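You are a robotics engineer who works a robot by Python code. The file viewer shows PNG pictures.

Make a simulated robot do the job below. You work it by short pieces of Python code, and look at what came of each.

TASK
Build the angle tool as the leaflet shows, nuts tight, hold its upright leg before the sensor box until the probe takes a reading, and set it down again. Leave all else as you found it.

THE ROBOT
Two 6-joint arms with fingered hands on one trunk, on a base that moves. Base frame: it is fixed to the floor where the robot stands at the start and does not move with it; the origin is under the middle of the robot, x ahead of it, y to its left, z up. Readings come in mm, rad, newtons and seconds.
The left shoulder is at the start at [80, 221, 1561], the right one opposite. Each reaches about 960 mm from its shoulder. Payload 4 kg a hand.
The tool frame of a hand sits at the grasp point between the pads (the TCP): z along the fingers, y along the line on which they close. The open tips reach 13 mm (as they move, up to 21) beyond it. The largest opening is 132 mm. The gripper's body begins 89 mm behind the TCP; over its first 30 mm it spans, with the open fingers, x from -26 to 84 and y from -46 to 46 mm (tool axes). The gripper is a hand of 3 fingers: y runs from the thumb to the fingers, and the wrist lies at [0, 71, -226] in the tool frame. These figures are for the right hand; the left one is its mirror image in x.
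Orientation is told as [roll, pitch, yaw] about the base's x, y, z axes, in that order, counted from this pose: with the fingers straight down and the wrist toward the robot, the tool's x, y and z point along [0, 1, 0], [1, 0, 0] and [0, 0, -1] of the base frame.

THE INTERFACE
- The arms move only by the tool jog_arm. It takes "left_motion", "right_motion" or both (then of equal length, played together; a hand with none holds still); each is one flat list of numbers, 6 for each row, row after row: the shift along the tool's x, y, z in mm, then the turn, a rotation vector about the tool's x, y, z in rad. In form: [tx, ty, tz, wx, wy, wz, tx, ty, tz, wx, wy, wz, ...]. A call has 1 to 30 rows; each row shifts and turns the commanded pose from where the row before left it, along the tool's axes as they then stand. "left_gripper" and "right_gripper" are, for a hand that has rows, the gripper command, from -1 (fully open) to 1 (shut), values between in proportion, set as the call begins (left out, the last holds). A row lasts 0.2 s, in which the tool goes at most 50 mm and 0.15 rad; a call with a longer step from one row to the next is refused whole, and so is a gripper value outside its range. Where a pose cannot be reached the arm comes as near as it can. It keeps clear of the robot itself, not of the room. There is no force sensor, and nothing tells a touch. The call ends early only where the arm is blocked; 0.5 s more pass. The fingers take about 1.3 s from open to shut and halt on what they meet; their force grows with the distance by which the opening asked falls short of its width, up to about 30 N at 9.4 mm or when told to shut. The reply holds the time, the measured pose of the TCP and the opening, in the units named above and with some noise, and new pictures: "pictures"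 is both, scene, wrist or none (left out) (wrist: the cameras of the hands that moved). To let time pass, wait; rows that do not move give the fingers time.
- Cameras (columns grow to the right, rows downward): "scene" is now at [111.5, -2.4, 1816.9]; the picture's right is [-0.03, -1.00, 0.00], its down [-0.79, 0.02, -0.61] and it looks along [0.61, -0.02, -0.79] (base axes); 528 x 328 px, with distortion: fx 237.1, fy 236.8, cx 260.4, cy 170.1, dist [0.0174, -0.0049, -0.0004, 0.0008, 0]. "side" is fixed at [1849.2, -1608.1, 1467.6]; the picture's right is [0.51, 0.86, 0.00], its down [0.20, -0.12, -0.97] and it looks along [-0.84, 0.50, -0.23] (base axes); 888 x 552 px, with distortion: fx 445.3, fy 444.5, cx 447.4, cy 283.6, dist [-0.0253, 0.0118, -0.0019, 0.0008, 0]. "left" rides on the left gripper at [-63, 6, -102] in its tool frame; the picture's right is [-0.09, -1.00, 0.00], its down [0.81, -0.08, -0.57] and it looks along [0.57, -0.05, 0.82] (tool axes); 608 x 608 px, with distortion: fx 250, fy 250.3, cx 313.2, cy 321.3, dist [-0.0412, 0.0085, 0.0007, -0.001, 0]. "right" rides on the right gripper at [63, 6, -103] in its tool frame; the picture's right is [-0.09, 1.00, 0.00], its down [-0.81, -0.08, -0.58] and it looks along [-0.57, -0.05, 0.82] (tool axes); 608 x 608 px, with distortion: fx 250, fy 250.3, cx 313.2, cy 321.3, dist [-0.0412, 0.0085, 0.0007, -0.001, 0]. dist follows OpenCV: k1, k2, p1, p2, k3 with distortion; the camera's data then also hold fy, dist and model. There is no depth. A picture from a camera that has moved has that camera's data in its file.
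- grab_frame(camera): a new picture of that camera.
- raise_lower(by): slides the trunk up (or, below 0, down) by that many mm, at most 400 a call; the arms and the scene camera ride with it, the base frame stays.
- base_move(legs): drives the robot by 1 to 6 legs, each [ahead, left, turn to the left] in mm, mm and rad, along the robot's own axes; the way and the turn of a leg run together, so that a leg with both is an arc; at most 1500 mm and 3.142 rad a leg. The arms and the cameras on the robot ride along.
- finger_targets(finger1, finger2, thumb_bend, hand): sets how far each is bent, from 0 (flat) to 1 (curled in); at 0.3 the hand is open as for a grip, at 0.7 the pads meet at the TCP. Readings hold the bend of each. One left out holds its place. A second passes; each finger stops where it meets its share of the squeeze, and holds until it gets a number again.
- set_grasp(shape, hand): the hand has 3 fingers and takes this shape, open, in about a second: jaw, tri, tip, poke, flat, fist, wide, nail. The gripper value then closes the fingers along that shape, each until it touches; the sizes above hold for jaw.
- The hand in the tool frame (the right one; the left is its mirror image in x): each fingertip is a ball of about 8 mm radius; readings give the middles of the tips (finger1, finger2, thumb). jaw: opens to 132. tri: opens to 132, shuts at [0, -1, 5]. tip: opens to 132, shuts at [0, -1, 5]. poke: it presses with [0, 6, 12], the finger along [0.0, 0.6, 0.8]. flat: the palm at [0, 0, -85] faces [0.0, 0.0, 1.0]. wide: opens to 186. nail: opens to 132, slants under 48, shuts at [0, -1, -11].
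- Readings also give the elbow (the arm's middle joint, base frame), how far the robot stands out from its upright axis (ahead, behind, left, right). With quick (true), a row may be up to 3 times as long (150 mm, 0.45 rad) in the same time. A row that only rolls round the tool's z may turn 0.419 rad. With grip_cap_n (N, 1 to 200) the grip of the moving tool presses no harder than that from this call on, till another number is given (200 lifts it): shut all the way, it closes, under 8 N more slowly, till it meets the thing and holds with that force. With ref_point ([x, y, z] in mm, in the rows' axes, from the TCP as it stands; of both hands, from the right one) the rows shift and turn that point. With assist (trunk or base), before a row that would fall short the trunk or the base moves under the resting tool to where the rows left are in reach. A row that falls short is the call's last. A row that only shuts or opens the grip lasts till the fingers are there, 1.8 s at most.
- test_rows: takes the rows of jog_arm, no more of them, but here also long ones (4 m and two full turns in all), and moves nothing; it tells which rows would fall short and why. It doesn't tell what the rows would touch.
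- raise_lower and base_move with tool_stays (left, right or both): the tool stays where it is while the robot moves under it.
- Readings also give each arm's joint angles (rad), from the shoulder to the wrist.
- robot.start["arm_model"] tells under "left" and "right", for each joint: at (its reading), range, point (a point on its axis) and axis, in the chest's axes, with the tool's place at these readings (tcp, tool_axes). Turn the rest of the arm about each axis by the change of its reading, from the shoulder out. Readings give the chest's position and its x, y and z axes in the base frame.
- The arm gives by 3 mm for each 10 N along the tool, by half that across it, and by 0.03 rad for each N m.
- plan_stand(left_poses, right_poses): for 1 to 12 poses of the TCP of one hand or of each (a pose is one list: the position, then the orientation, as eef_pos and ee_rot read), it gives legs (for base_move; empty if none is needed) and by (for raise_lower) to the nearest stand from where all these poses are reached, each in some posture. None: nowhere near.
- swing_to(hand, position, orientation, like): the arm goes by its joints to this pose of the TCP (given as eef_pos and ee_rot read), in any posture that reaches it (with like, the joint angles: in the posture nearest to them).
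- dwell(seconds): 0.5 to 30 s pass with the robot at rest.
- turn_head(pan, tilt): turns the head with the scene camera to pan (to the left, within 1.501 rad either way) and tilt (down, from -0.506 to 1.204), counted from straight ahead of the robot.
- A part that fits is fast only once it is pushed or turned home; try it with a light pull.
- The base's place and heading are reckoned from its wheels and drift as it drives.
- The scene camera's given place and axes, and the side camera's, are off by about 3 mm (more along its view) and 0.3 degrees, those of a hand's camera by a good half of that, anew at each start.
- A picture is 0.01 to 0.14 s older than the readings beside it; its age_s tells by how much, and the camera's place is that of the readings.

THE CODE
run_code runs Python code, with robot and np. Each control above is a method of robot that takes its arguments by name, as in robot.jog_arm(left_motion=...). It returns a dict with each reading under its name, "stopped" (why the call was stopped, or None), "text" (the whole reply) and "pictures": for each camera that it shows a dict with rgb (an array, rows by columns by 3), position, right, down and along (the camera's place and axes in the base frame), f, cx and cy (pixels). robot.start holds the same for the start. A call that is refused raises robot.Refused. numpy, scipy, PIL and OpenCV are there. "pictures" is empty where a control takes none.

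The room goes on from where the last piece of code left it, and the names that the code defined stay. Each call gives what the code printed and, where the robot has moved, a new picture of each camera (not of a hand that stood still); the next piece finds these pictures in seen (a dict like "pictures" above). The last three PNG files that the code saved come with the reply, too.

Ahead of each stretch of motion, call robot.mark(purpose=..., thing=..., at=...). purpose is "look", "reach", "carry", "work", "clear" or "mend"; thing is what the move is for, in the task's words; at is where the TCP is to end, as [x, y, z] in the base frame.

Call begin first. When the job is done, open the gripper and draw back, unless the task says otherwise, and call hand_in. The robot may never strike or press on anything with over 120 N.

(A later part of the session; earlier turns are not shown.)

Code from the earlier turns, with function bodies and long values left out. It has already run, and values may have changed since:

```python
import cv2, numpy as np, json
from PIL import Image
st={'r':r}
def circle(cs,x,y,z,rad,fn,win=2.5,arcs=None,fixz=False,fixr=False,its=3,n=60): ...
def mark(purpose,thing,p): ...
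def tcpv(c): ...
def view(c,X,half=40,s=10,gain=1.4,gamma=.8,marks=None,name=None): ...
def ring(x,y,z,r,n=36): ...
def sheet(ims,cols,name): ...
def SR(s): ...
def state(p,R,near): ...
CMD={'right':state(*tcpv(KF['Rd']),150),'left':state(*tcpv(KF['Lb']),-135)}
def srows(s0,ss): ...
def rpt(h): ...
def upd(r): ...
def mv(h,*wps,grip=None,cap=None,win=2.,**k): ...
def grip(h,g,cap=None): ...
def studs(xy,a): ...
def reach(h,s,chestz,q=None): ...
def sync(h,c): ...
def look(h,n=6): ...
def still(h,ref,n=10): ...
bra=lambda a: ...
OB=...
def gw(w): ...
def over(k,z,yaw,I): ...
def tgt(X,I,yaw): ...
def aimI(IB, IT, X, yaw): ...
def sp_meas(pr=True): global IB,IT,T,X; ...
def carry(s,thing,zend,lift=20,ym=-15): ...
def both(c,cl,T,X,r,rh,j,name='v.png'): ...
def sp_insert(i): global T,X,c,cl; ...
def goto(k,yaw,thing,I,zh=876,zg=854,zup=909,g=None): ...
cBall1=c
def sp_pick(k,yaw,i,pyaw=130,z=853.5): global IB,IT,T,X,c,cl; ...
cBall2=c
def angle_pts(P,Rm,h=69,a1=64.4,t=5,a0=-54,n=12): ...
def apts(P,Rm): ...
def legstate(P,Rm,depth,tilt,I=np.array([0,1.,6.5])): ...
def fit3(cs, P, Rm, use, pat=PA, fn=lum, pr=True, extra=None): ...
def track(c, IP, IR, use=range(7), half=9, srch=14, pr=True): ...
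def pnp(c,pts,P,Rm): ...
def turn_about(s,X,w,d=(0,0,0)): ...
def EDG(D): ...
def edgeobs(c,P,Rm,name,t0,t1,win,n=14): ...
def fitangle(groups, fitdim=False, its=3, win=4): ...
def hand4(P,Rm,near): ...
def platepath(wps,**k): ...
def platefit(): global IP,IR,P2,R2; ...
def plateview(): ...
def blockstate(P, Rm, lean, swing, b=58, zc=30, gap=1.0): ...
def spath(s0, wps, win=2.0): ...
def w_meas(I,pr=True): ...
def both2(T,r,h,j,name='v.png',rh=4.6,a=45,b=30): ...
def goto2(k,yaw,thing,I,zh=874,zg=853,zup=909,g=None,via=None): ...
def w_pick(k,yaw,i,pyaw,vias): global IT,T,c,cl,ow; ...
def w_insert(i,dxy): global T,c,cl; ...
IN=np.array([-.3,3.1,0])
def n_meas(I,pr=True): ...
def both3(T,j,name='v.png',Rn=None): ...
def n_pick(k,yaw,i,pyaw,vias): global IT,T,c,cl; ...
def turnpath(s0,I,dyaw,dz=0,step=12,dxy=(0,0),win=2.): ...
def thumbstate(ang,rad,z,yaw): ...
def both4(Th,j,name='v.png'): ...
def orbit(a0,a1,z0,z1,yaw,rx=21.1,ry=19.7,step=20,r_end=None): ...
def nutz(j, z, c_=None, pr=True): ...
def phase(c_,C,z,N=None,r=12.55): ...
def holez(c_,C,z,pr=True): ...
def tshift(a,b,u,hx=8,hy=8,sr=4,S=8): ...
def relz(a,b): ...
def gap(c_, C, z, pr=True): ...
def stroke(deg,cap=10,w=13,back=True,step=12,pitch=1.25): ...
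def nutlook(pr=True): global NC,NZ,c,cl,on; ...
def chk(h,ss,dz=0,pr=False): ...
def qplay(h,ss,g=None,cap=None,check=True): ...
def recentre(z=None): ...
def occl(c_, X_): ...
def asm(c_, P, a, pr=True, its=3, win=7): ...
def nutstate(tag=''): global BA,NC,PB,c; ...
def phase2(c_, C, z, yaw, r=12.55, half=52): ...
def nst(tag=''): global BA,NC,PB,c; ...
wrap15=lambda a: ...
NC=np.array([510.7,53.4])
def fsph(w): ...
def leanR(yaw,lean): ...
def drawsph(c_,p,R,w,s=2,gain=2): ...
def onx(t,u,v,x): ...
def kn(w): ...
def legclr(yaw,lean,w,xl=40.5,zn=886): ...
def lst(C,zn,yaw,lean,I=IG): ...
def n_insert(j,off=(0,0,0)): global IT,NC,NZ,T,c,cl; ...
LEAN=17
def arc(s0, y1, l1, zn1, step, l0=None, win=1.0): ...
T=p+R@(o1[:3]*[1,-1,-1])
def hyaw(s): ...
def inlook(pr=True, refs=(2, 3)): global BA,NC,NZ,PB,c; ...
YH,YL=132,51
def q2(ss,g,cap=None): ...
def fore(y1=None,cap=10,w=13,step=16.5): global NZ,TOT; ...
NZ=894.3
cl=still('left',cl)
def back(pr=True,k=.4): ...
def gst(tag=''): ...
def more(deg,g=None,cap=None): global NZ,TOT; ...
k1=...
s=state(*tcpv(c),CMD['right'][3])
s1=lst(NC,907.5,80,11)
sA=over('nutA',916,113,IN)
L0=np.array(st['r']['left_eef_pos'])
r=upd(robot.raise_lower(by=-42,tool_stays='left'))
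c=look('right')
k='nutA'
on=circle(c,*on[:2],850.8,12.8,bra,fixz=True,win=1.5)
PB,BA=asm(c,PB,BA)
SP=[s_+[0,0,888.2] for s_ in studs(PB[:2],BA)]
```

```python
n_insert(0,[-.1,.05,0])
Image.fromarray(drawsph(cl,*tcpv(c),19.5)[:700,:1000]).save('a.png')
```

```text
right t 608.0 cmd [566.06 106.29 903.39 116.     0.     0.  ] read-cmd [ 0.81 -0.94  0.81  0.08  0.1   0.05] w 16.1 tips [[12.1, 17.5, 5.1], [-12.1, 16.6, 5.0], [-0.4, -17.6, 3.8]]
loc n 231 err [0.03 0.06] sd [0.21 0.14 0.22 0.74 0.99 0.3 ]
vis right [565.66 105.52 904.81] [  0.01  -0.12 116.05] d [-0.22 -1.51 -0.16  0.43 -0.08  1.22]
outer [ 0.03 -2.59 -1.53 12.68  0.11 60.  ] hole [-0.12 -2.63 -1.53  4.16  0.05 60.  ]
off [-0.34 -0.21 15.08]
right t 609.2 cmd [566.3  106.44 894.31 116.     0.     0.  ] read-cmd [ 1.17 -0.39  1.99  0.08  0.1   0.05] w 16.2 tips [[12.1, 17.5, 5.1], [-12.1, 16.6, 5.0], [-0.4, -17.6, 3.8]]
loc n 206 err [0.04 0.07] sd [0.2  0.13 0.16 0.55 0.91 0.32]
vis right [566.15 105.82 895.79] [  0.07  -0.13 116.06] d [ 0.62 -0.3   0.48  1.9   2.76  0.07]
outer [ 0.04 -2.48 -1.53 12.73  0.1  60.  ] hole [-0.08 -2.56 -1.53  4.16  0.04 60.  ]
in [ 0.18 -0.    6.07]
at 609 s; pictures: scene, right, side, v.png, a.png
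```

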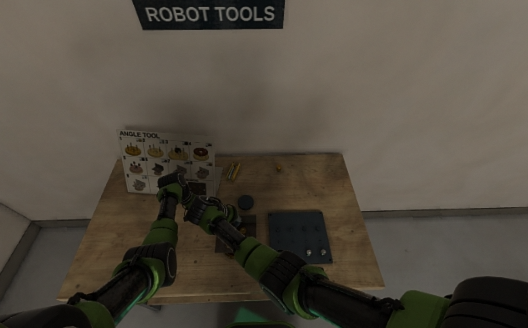

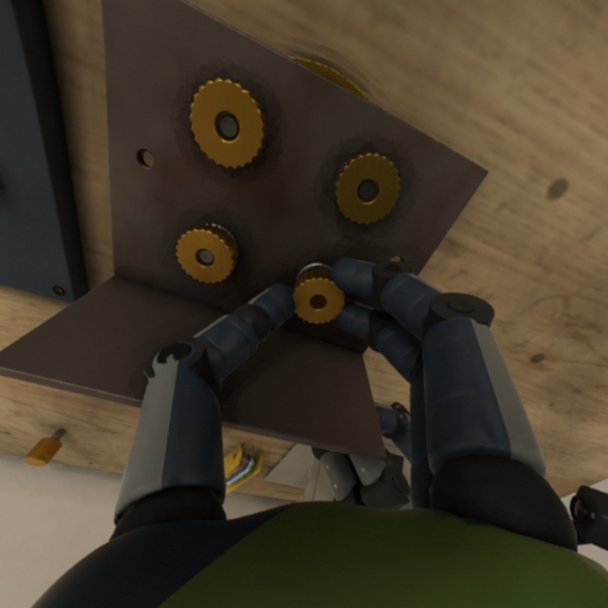

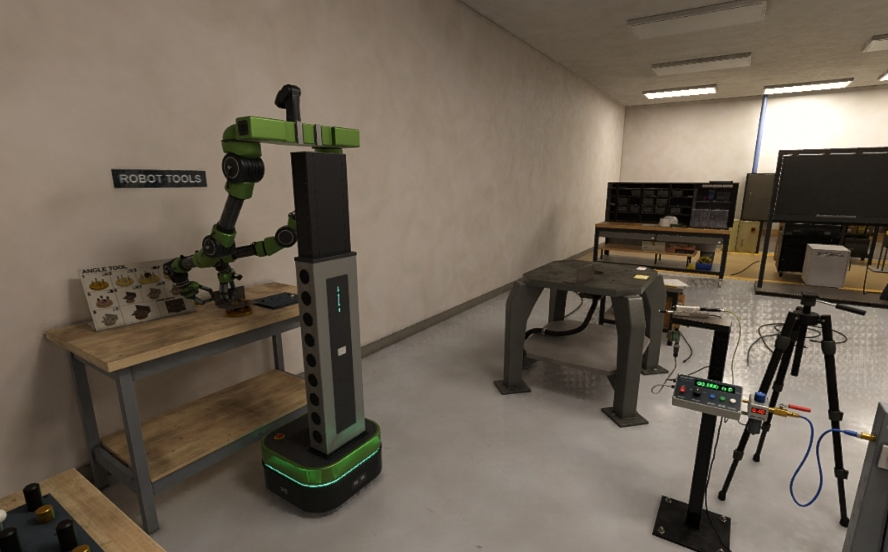

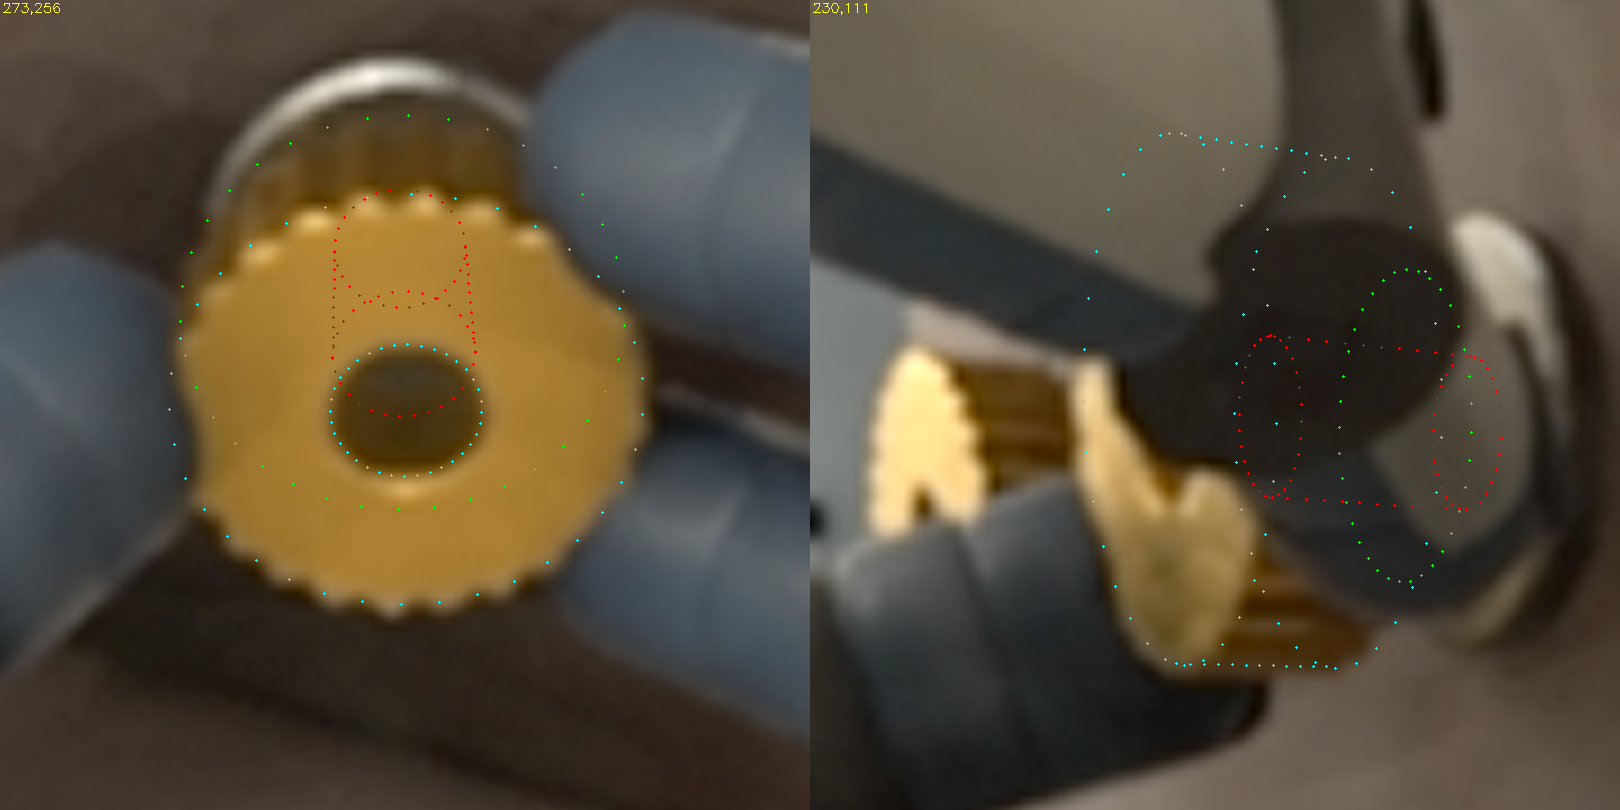

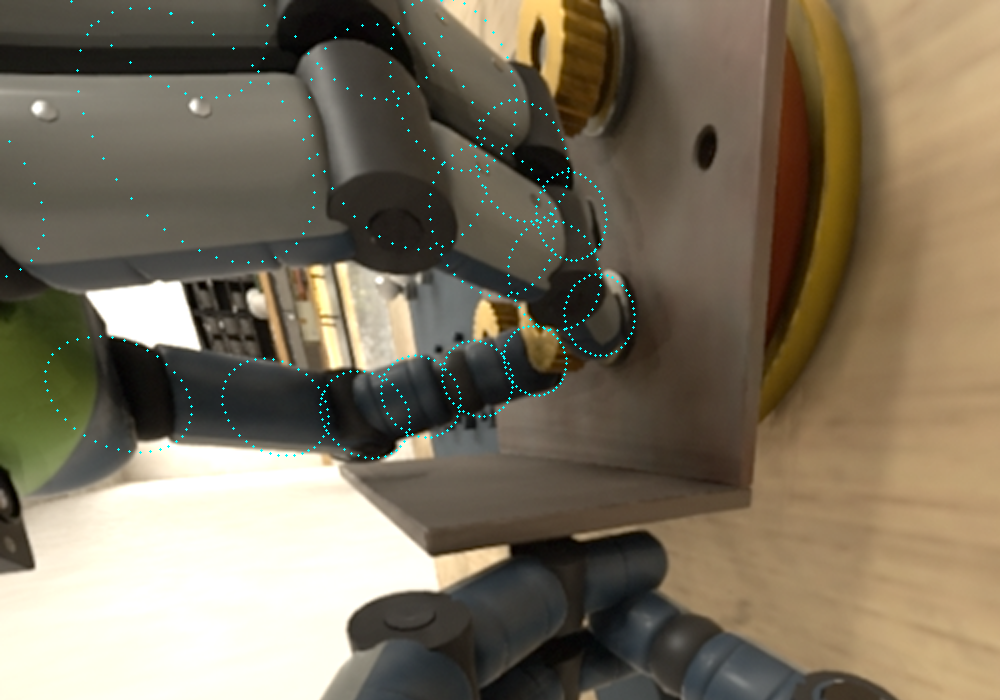

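```python
J=0;mark('work','knurled nut',[*NC,893])
qplay('right',turnpath(CMD['right'],np.array([-.2,3.0,0]),-44,-.6,11,win=1.));TOT=44
NZ=894.5;CMD['right'][2]+=1.2
q2([CMD['right'].copy()]+arc(CMD['right'],YH-2,LEAN,NZ-4.35,12,l0=0,win=2.),gw(29));inlook();s=state(*tcpv(c),CMD['right'][3]);CMD['right']=CMD['right']+.7*(s-CMD['right'])
cl=still('left',cl);Image.fromarray(drawsph(cl,*tcpv(c),29)[:700,:1000]).save('a.png');Image.fromarray(np.clip(c['f32']*1.6,0,255).astype(np.uint8)).save('c.png')
fore(54)
c=look('right');cl=still('left',cl);Image.fromarray(drawsph(cl,*tcpv(c),19.5)[:700,:1000]).save('b.png');print(st['r']['right_joint angles'],st['r']['chest position'])
```

```text
right t 610.8 cmd [564.05 106.43 893.71  72.     0.     0.  ] read-cmd [ 1.99  0.97  0.49  0.14 -0.07 -0.04] w 18.7 tips [[11.6, 16.1, 5.4], [-12.1, 16.6, 5.0], [-0.4, -17.6, 3.8]]
TOT 44  top 894.41 (count 894.50) nut [564.73 107.9 ] plate [538.18  80.44] -0.98 span 55.4 I [-0.92  3.4   7.76] r [np.float64(12.62), np.float64(12.53), np.float64(12.72)]
['right hand out of reach, approached as far as the arm can: row 6 (row 6: the arm would meet the other arm; short by 1.0 mm and 0.175 rad)']
  t 616.1 w 18.4 [16.0, 17.8, -16.5]
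loc n 241 err [0.03 0.11] sd [0.11 0.21 0.16 0.9  0.77 0.47]
vis right [560.41 105.69 895.76] [-17.12  -0.35  71.74] d [-0.5  -1.28 -0.1  -0.76 -1.13  1.31]
[-0.852, 0.539, 0.0, 0.82, -0.508, -1.911, -0.325] [-122.3, -1133.3, 1522.5]
at 616 s; pictures: scene, right, side, a.png, c.png, b.png
```

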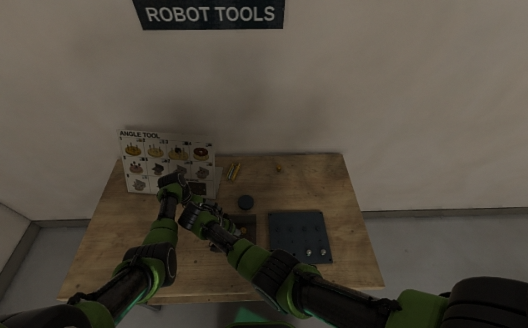

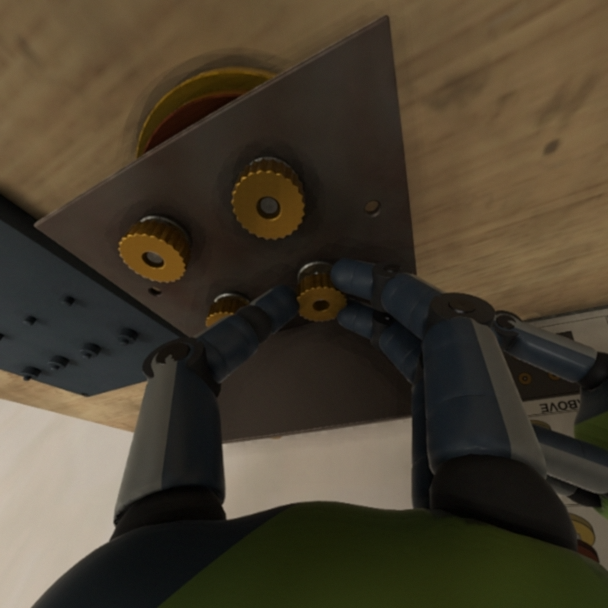

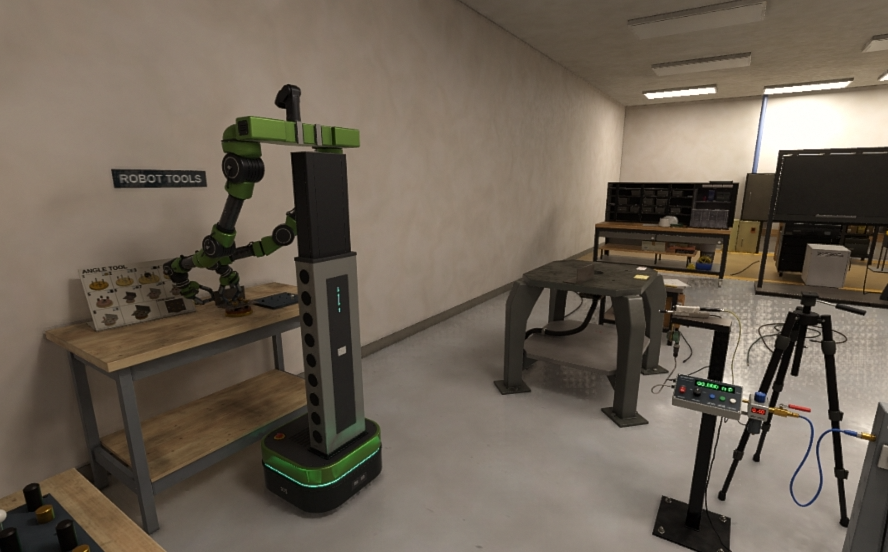

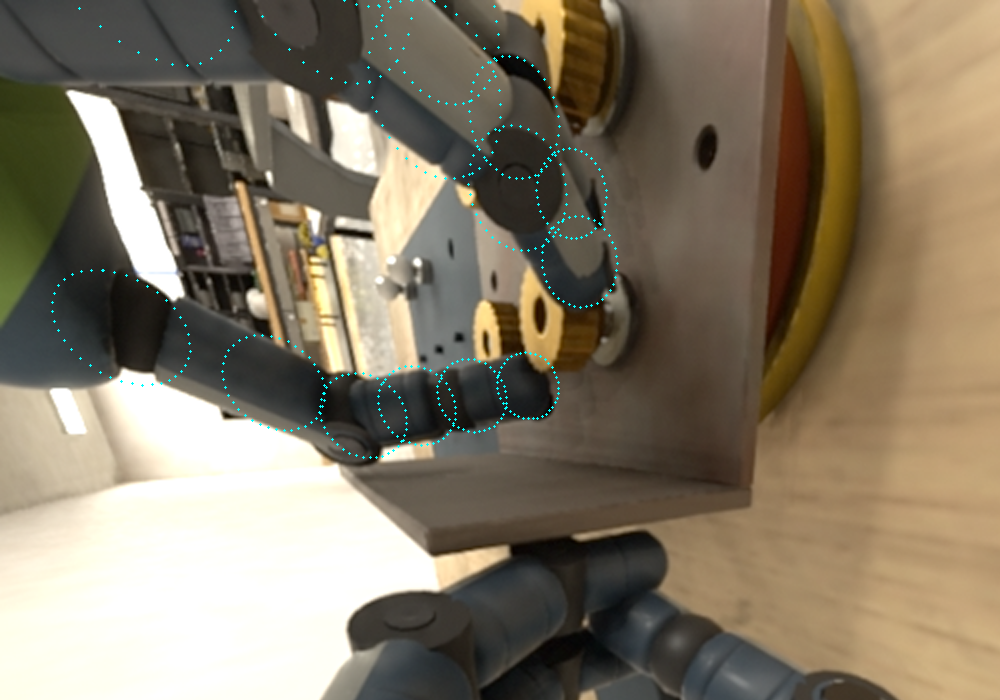

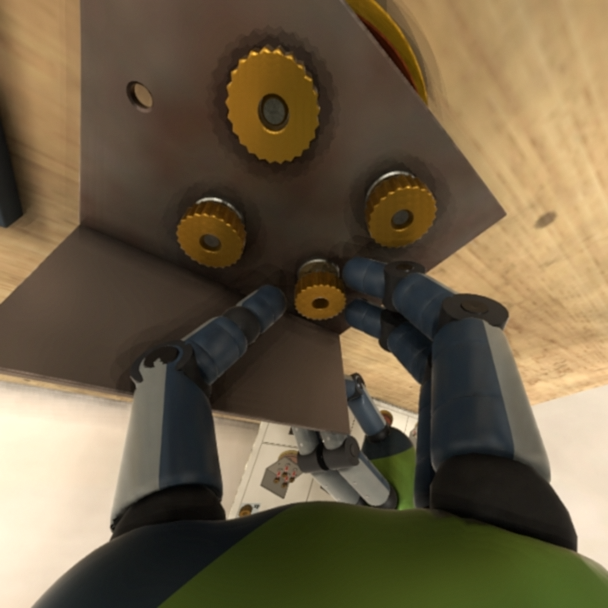

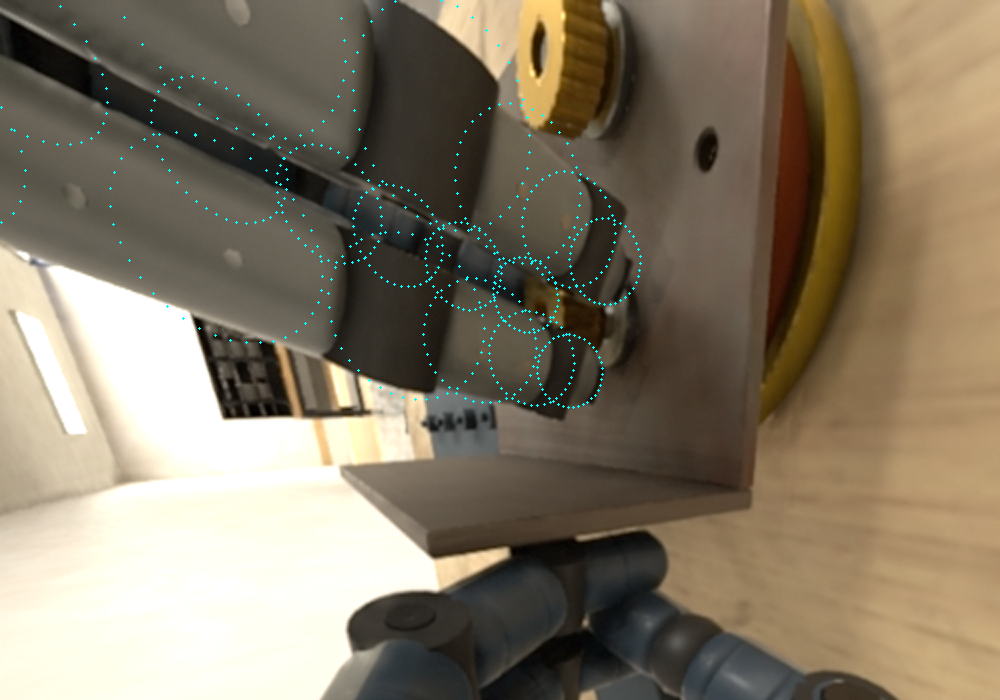

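```python
sync('right',c);TOT-=hyaw(CMD['right'])-54;print(TOT,CMD['right'])
sL=CMD['left'].copy();XL=sL[:3]+SR(sL)@[0,0,5]
strokeR=arc(CMD['right'],49,LEAN,NZ-4.35,12)
for nm,w in [('tx-10',[-10,0,0]),('tx-16',[-16,0,0]),('tx-22',[-22,0,0]),('tx-28',[-28,0,0]),('tx-16 z+8',[-16,0,8])]:
    s1=turn_about(sL,XL,np.radians(w));L_=[s1]*(1+len(strokeR));R_=[CMD['right']]+strokeR
    t=robot.test_rows(left_motion=srows(sL,L_),right_motion=srows(CMD['right'],R_))
    print(nm,s1,'wrist',s1[:3]+SR(s1)@[0,71,-226],'\n  ',t['text'].split('\n')[0][:200])
```

```text
102.39086731342896 [560.41 105.69 895.76  70.95  -5.18 -16.35]
tx-10 [634.53 147.   896.12 -97.39 -66.27  11.21] wrist [ 669.5   323.25 1050.5 ] 
   every row is in reach
tx-16 [634.53 147.18 895.64 -97.39 -72.27  11.21] wrist [ 669.5   338.6  1030.75] 
   every row is in reach
tx-22 [634.53 147.31 895.15 -97.39 -78.27  11.21] wrist [ 669.5  351.8 1009.5] 
   left hand would fall short: row 1, 2, 3, 4 (row 1: the arm is stretched; short by 1.0 mm and 0.105 rad; the last pose is in reach with the trunk moved by -150.0 mm; with assist the robot looks for a p
tx-28 [634.53 147.39 894.64 -97.39 -84.27  11.21] wrist [669.5  362.71 986.99] 
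   left hand would fall short: row 1, 2, 3, 4 (row 1: the arm is stretched; short by 1.0 mm and 0.209 rad; the last pose is in reach with the trunk moved by -150.0 mm; with assist the robot looks for a p
tx-16 z+8 [633.91 147.27 895.63 -93.93 -72.76   4.01] wrist [ 644.84  341.92 1030.2 ] 
   every row is in reach
at 616 s; pictures: scene, side
```

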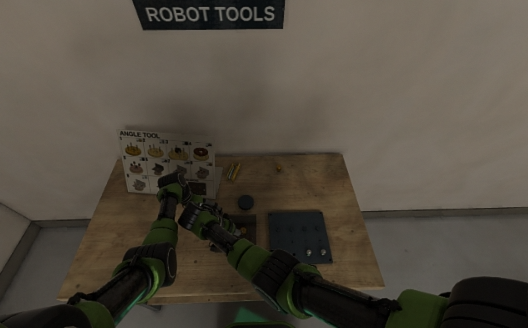

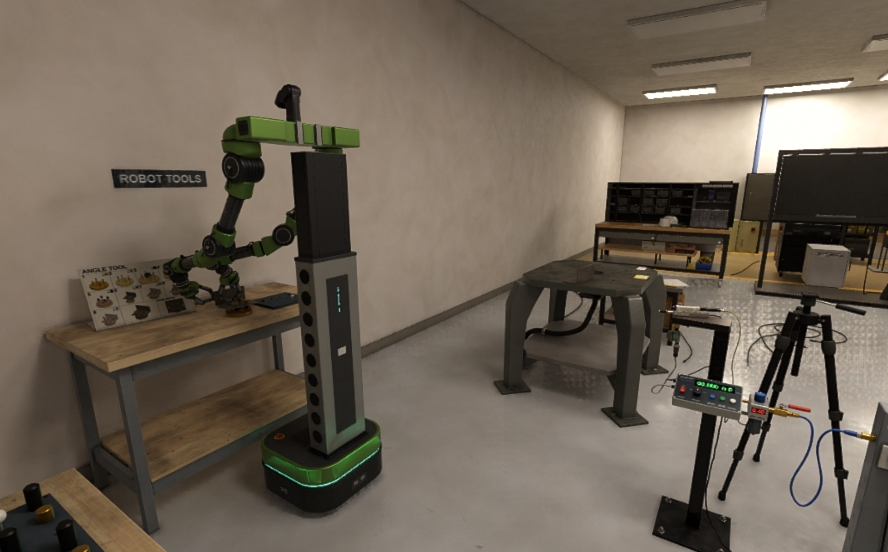

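```python
s1=turn_about(sL,XL,np.radians([-13,0,0]),[.5,0,0]);mark('clear','angle tool',s1[:3])
mv('left',dict(p=s1,a=6),win=1.)
mark('work','knurled nut',[*NC,893]);y0=hyaw(CMD['right'])
q2(arc(CMD['right'],52,LEAN,NZ-4.35,11),None);TOT+=y0-52
c=look('right');cl=look('left');Image.fromarray(drawsph(cl,*tcpv(c),19.5)).save('b.png');print(st['r']['right_joint angles'],st['r']['left_joint angles'])
```

```text
left t 618.3 cmd [635.03 147.1  895.89 -97.39 -69.27  11.21] read-cmd [ 0.51  1.45 -0.39  0.1  -0.01  0.23] w 0.0 tips [[-11.8, -0.5, 3.1], [11.7, -1.4, 2.3], [-0.6, -0.5, -0.2]]
loc n 195 err [0.04 0.12] sd [0.12 0.24 0.1  1.19 0.71 0.42]
vis right [560.2  107.49 895.33] [-16.95   0.25  51.97] d [-0.43 -0.16  0.28  1.11 -0.93 -0.41]
loc n 137 err [0.05 0.14] sd [0.22 0.18 0.2  1.11 1.59 0.95]
vis left [635.59 148.13 893.93] [   7.73  -69.48 -110.48] d [-0.54 -0.4  -0.66  1.34 -0.34 -0.51]
[-0.82, 0.714, 0.0, 0.51, -0.302, -1.913, 0.023] [0.215, 0.583, 0.0, 0.518, 0.499, -1.328, -2.206]
at 619 s; pictures: scene, right, left, side, b.png
```

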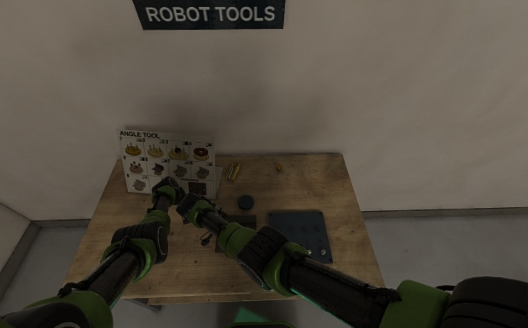

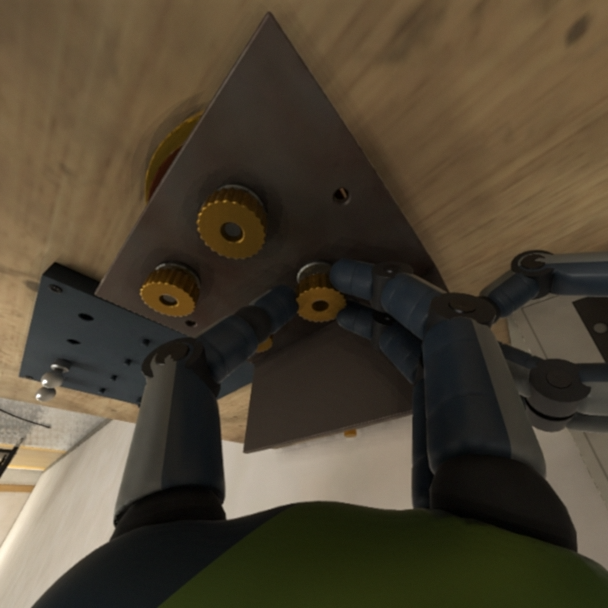

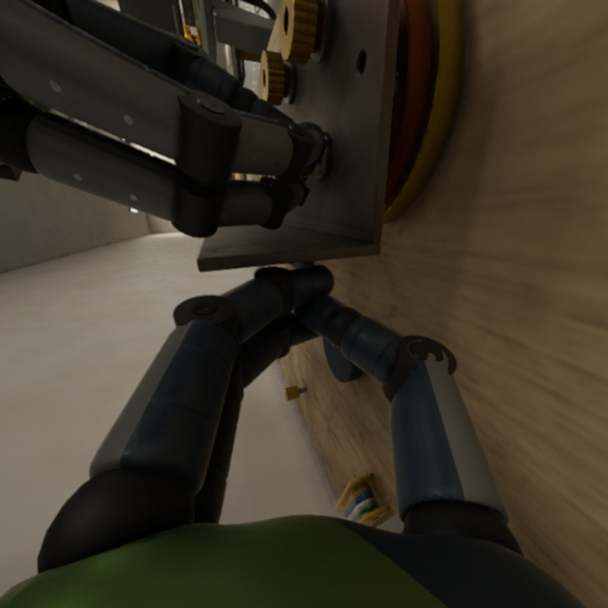

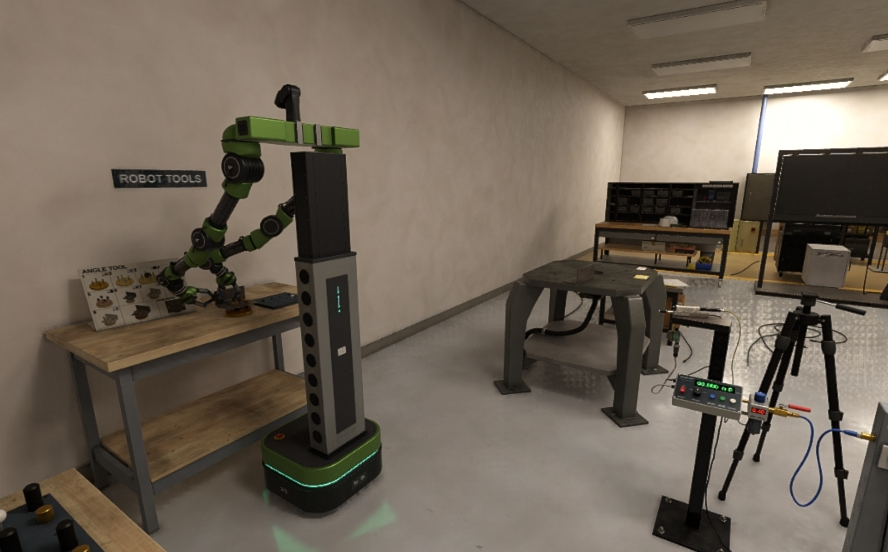

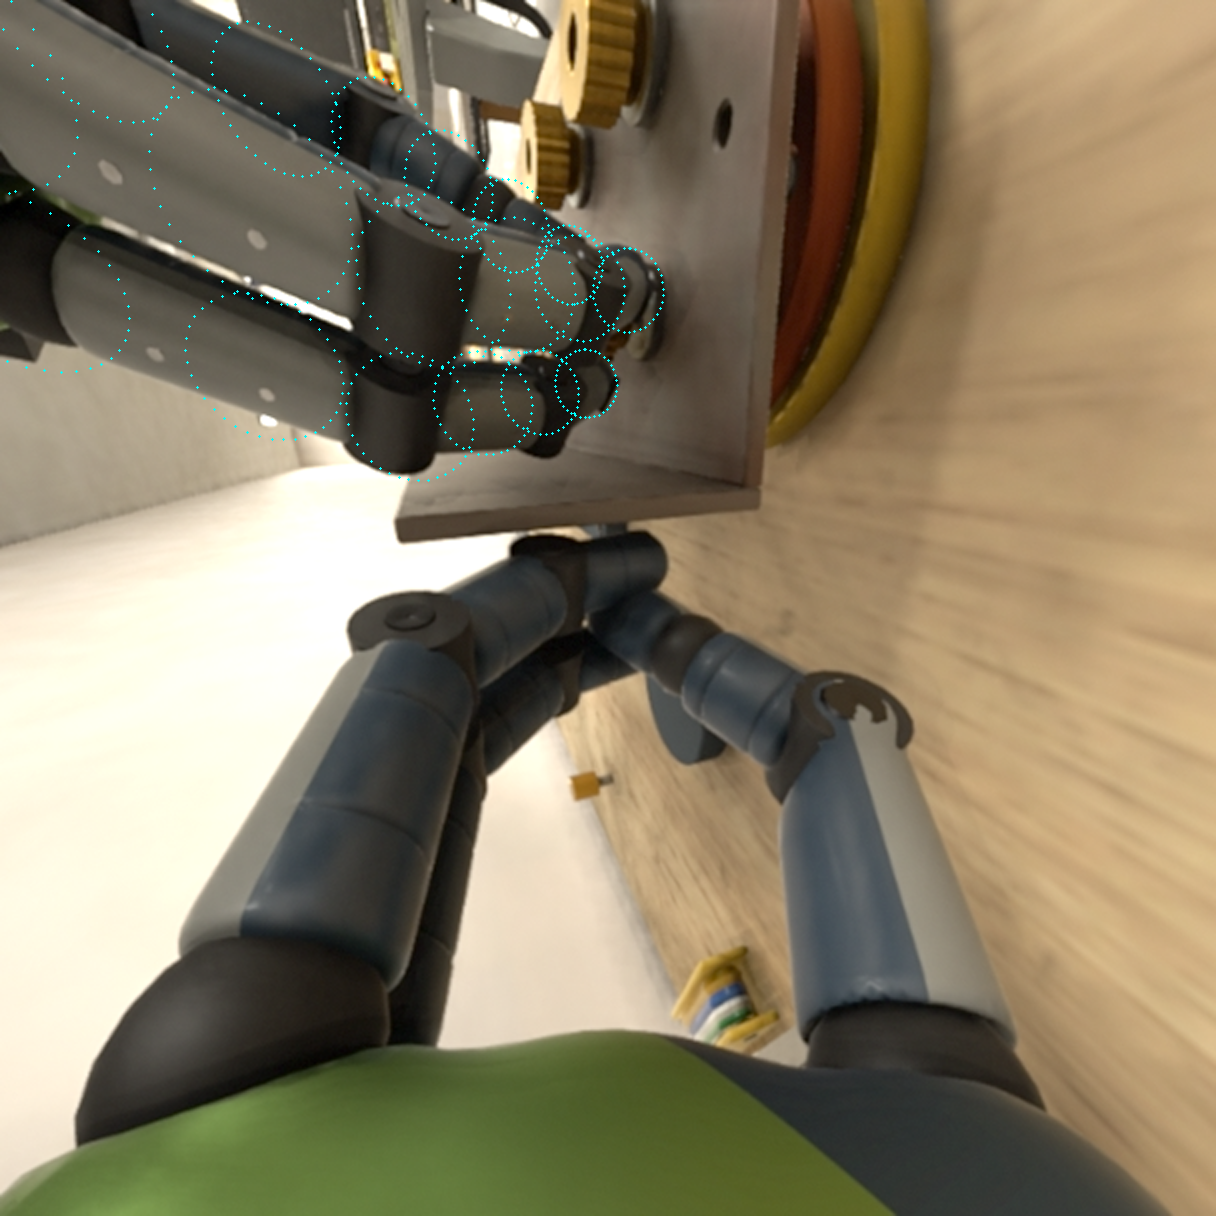

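```python
def q2(ss,g,cap=None):
    if chk('right',ss)>4: raise Exception('reach')
    kw={} if cap is None else {'grip_cap_n':cap}
    if g is not None: kw['right_gripper']=float(g)
    r=upd(robot.jog_arm(right_motion=srows(CMD['right'],ss),quick=True,**kw));CMD['right']=ss[-1].copy()
    if r['stopped'] or 'out of reach' in r['text']: raise Exception('stopped')
    return r
YL=52;NZ=894.2
while TOT<1240:
    z=back()
    if abs(z-NZ)>.8: print('height off');break
    fore()
```

```text
TOT 122  top 894.07 (count 894.20) nut [564.79 107.8 ] plate [538.27  80.3 ] -1.01 span 55.2 I [0.21 4.5  5.81] r [np.float64(12.62), np.float64(12.49), np.float64(12.68)]
  t 624.8 w 21.0 [16.9, 18.5, -17.0]
TOT 202  top 893.90 (count 893.93) nut [564.79 107.76] plate [538.28  80.25] -1.00 span 55.3 I [-0.63  4.57  6.34] r [np.float64(12.65), np.float64(12.53), np.float64(12.72)]
  t 630.5 w 19.5 [17.2, 17.9, -17.0]
TOT 282  top 893.64 (count 893.66) nut [564.81 107.77] plate [538.25  80.31] -1.00 span 55.3 I [-0.25  3.65  5.76] r [np.float64(12.63), np.float64(12.52), np.float64(12.73)]
  t 635.7 w 20.4 [16.9, 18.0, -17.3]
TOT 361  top 893.41 (count 893.39) nut [564.67 107.79] plate [538.11  80.33] -1.02 span 55.3 I [-0.16  4.29  6.72] r [np.float64(12.62), np.float64(12.52), np.float64(12.72)]
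  t 640.8 w 20.0 [16.4, 18.0, -17.3]
TOT 441  top 893.08 (count 893.12) nut [564.71 107.79] plate [538.18  80.3 ] -1.03 span 55.3 I [0.62 3.37 6.43] r [np.float64(12.64), np.float64(12.51), np.float64(12.71)]
  t 645.9 w 19.4 [17.0, 17.3, -17.1]
TOT 521  top 892.85 (count 892.85) nut [564.71 107.84] plate [538.2   80.34] -0.98 span 55.3 I [0.06 3.96 5.2 ] r [np.float64(12.62), np.float64(12.52), np.float64(12.71)]
  t 651.3 w 20.4 [15.5, 18.6, -17.1]
TOT 601  top 892.61 (count 892.57) nut [564.67 107.78] plate [538.15  80.29] -0.96 span 55.3 I [-0.37  3.13  5.56] r [np.float64(12.62), np.float64(12.53), np.float64(12.72)]
  t 656.5 w 18.6 [16.5, 18.1, -17.2]
TOT 681  top 892.37 (count 892.30) nut [564.6  107.84] plate [538.1   80.31] -0.99 span 55.3 I [-0.18  2.9   5.6 ] r [np.float64(12.66), np.float64(12.53), np.float64(12.72)]
  t 661.7 w 18.9 [16.0, 18.3, -16.8]
TOT 761  top 891.99 (count 892.03) nut [564.63 107.79] plate [538.12  80.29] -0.98 span 55.2 I [-0.33  3.31  6.92] r [np.float64(12.62), np.float64(12.51), np.float64(12.69)]
  t 667.1 w 19.2 [15.8, 18.3, -16.9]
TOT 841  top 891.68 (count 891.76) nut [564.54 107.85] plate [538.02  80.35] -0.95 span 55.2 I [-0.18  3.94  6.12] r [np.float64(12.6), np.float64(12.5), np.float64(12.71)]
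  t 672.5 w 20.6 [16.3, 17.7, -17.1]
TOT 921  top 891.49 (count 891.49) nut [564.59 107.81] plate [538.08  80.3 ] -0.96 span 55.3 I [0.17 3.41 6.67] r [np.float64(12.62), np.float64(12.51), np.float64(12.72)]
  t 677.8 w 18.7 [16.5, 16.8, -17.6]
TOT 1001  top 891.12 (count 891.22) nut [564.62 107.82] plate [538.12  80.3 ] -0.96 span 55.3 I [-0.46  3.07  6.29] r [np.float64(12.59), np.float64(12.51), np.float64(12.69)]
  t 683.1 w 19.8 [16.0, 18.1, -17.0]
TOT 1082  top 890.92 (count 890.95) nut [564.51 107.84] plate [538.    80.33] -0.96 span 55.2 I [-0.21  3.18  6.17] r [np.float64(12.6), np.float64(12.51), np.float64(12.72)]
  t 688.3 w 19.9 [16.5, 17.1, -17.1]
TOT 1162  top 890.64 (count 890.68) nut [564.59 107.81] plate [538.12  80.25] -0.99 span 55.2 I [-0.27  3.62  5.92] r [np.float64(12.64), np.float64(12.52), np.float64(12.7)]
  t 693.6 w 18.9 [16.6, 18.5, -17.1]
at 694 s; pictures: scene, right, side
```

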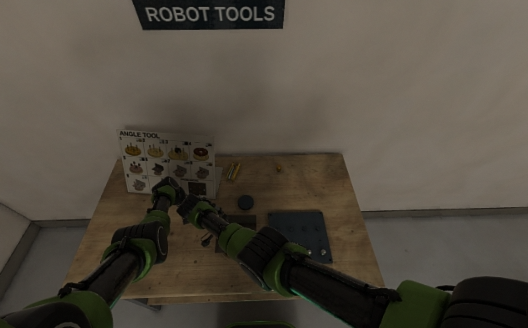

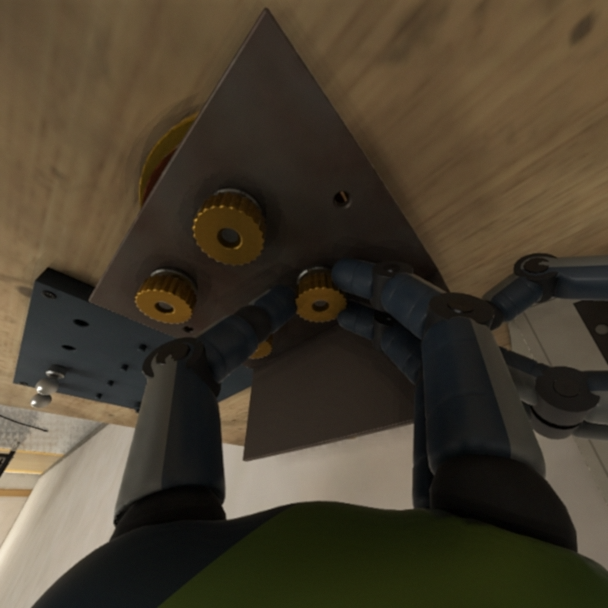

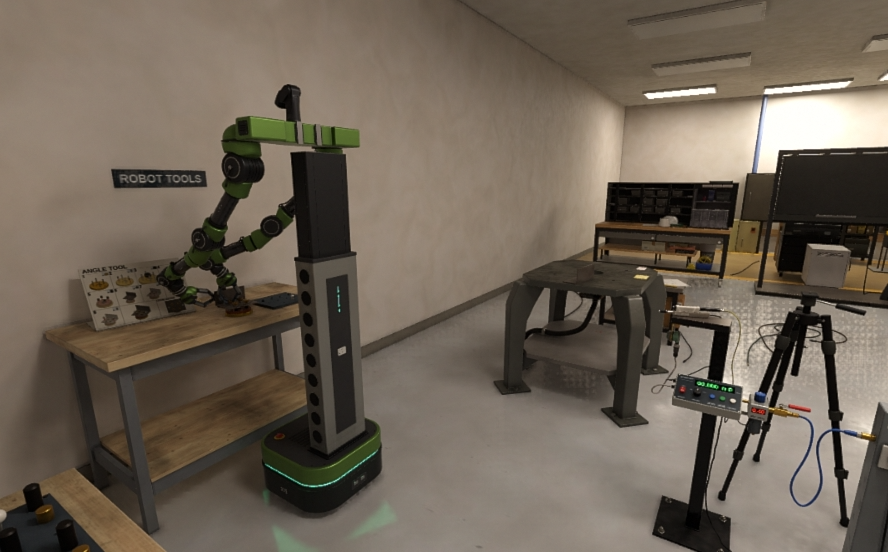

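```python
back();fore(cap=25,w=8);k1=gst('end')
back();k0=gst('open');more(80,gw(6),200);k1=gst('+80')
if k1[2]>-2.5:
    back();k0=gst('open');more(33,gw(6),200);k1=gst('+33')
    for n_ in range(4):
        k0=k1;more(11);k1=gst('+11');adv=(k0[0]-k1[0]+2.5)%15-2.5;print('   advanced %.1f'%adv)
        if adv<3 and k1[2]<-2: break
view(c,np.r_[NC,NZ],half=45,s=10,gain=2,gamma=.75,name='c.png');
```

```text
TOT 1242  top 890.37 (count 890.40) nut [564.58 107.85] plate [538.1  80.3] -0.95 span 55.2 I [0.07 3.91 5.39] r [np.float64(12.63), np.float64(12.51), np.float64(12.7)]
  t 701.2 w 17.4 [16.4, 16.0, -15.3]
end TOT 1322 plate [537.85  81.38] -1.22 hand 51.9 knurl on plate 4.4 in hand 11.3 amp 0.7 0.8 I [-0.55  3.61  4.85] [16.4, 16.0, -15.3]
TOT 1322  top 890.09 (count 890.13) nut [564.45 107.87] plate [537.97  80.34] -0.95 span 55.2 I [-0.61  2.69  5.95] r [np.float64(12.61), np.float64(12.51), np.float64(12.7)]
open TOT 1322 plate [538.    80.34] -0.94 hand 131.9 knurl on plate 4.8 in hand 7.0 amp 0.7 0.3 I [-1.02  2.67  6.07] [23.2, 22.0, -23.0]
+80 TOT 1402 plate [537.76  81.46] -1.18 hand 52.0 knurl on plate 6.4 in hand 13.2 amp 0.6 0.7 I [-1.72  3.35  4.85] [15.1, 17.2, -15.8]
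TOT 1402  top 889.94 (count 890.15) nut [564.42 107.87] plate [537.94  80.34] -0.91 span 55.3 I [-1.09  2.91  6.27] r [np.float64(12.63), np.float64(12.53), np.float64(12.7)]
open TOT 1402 plate [537.95  80.33] -0.93 hand 132.0 knurl on plate 5.5 in hand 7.6 amp 0.6 0.3 I [-1.29  2.88  6.29] [22.0, 22.1, -22.0]
+33 TOT 1435 plate [537.91  80.75] -0.99 hand 99.4 knurl on plate 13.8 in hand 3.4 amp 0.6 0.7 I [-2.32  3.48  5.2 ] [14.4, 17.9, -14.8]
+11 TOT 1446 plate [537.71  81.01] -1.18 hand 88.6 knurl on plate 4.7 in hand 4.9 amp 0.5 0.6 I [-2.34  3.35  5.29] [14.4, 17.9, -14.8]
   advanced 9.1
+11 TOT 1457 plate [537.85  81.13] -1.26 hand 77.7 knurl on plate 11.8 in hand 7.8 amp 0.4 0.6 I [-2.62  3.42  5.08] [14.4, 17.9, -14.8]
   advanced 7.9
+11 TOT 1468 plate [538.14  81.  ] -1.61 hand 66.4 knurl on plate 11.8 in hand 3.8 amp 0.5 0.3 I [-4.73  3.39  5.49] [10.6, 18.5, -14.8]
   advanced -0.1
at 738 s; pictures: scene, right, side, c.png
```

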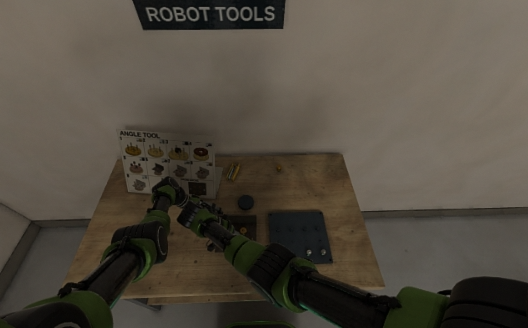

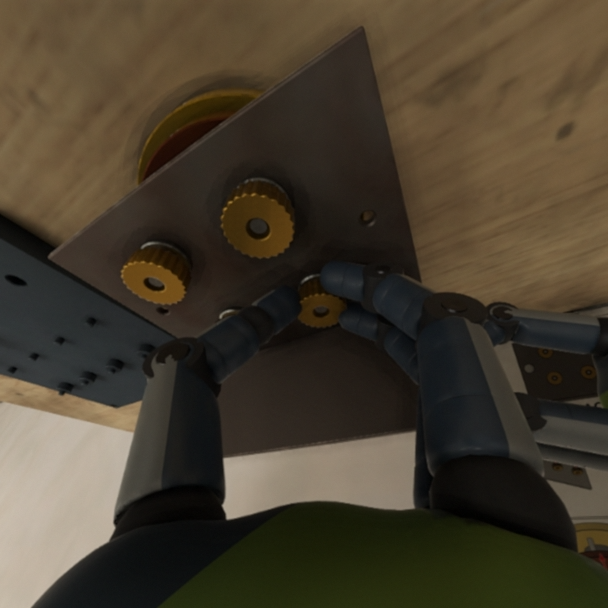

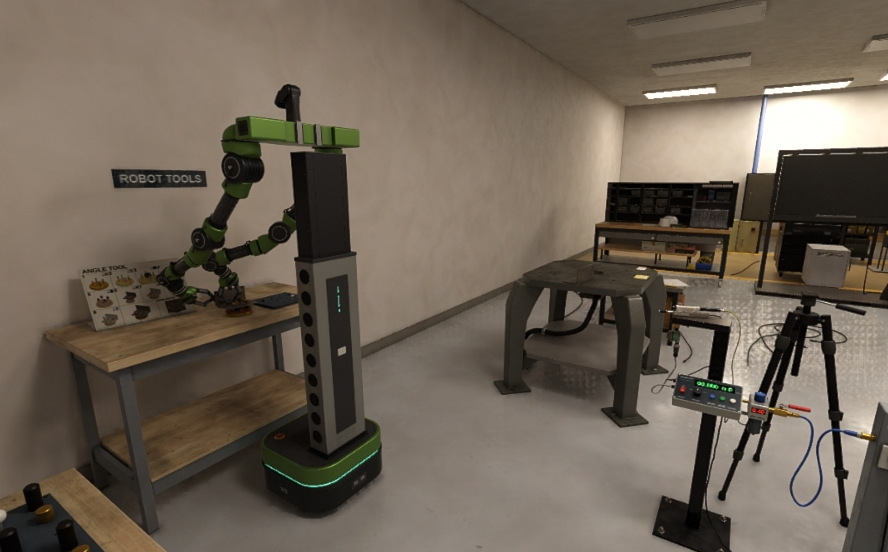

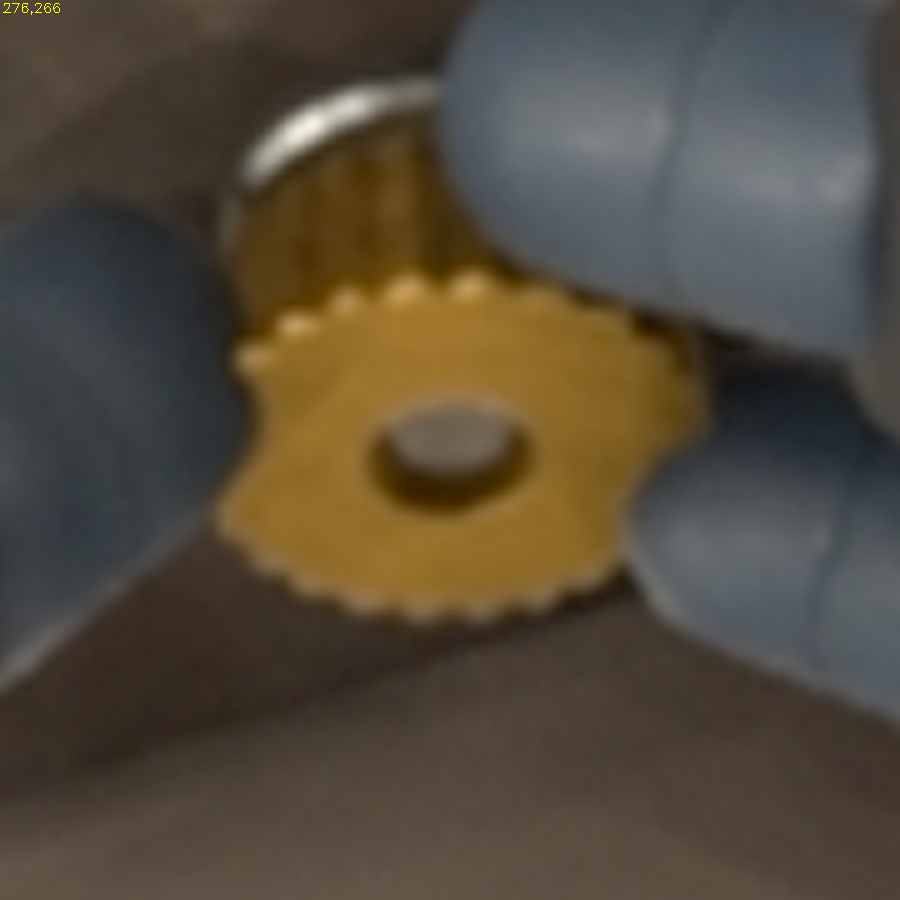

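```python
for nm in('cBall1','cBall2'):
    c_=globals()[nm];print(nm,c_['position'],tcpv(c_)[0])
sheet([view(c_,[*OB[k][:2],850],half=40,s=10,gain=1.8,gamma=.75) for c_ in(cBall1,cBall2) for k in('bA','bB')],2,'a.png')
import os;print([f for f in os.listdir('.') if f.endswith('.png')])
```

```text
cBall1 [ 452.89 -262.53  986.19] [ 514.76 -255.52  882.76]
cBall2 [ 517.65 -264.46  979.47] [ 545.02 -208.84  875.89]
['r.png', 'a.png', 'v0.png', 'c.png', 's.png', 'v.png', 'l.png', 'b2.png', 'b3.png', 'b.png']
at 738 s; pictures: a.png
```

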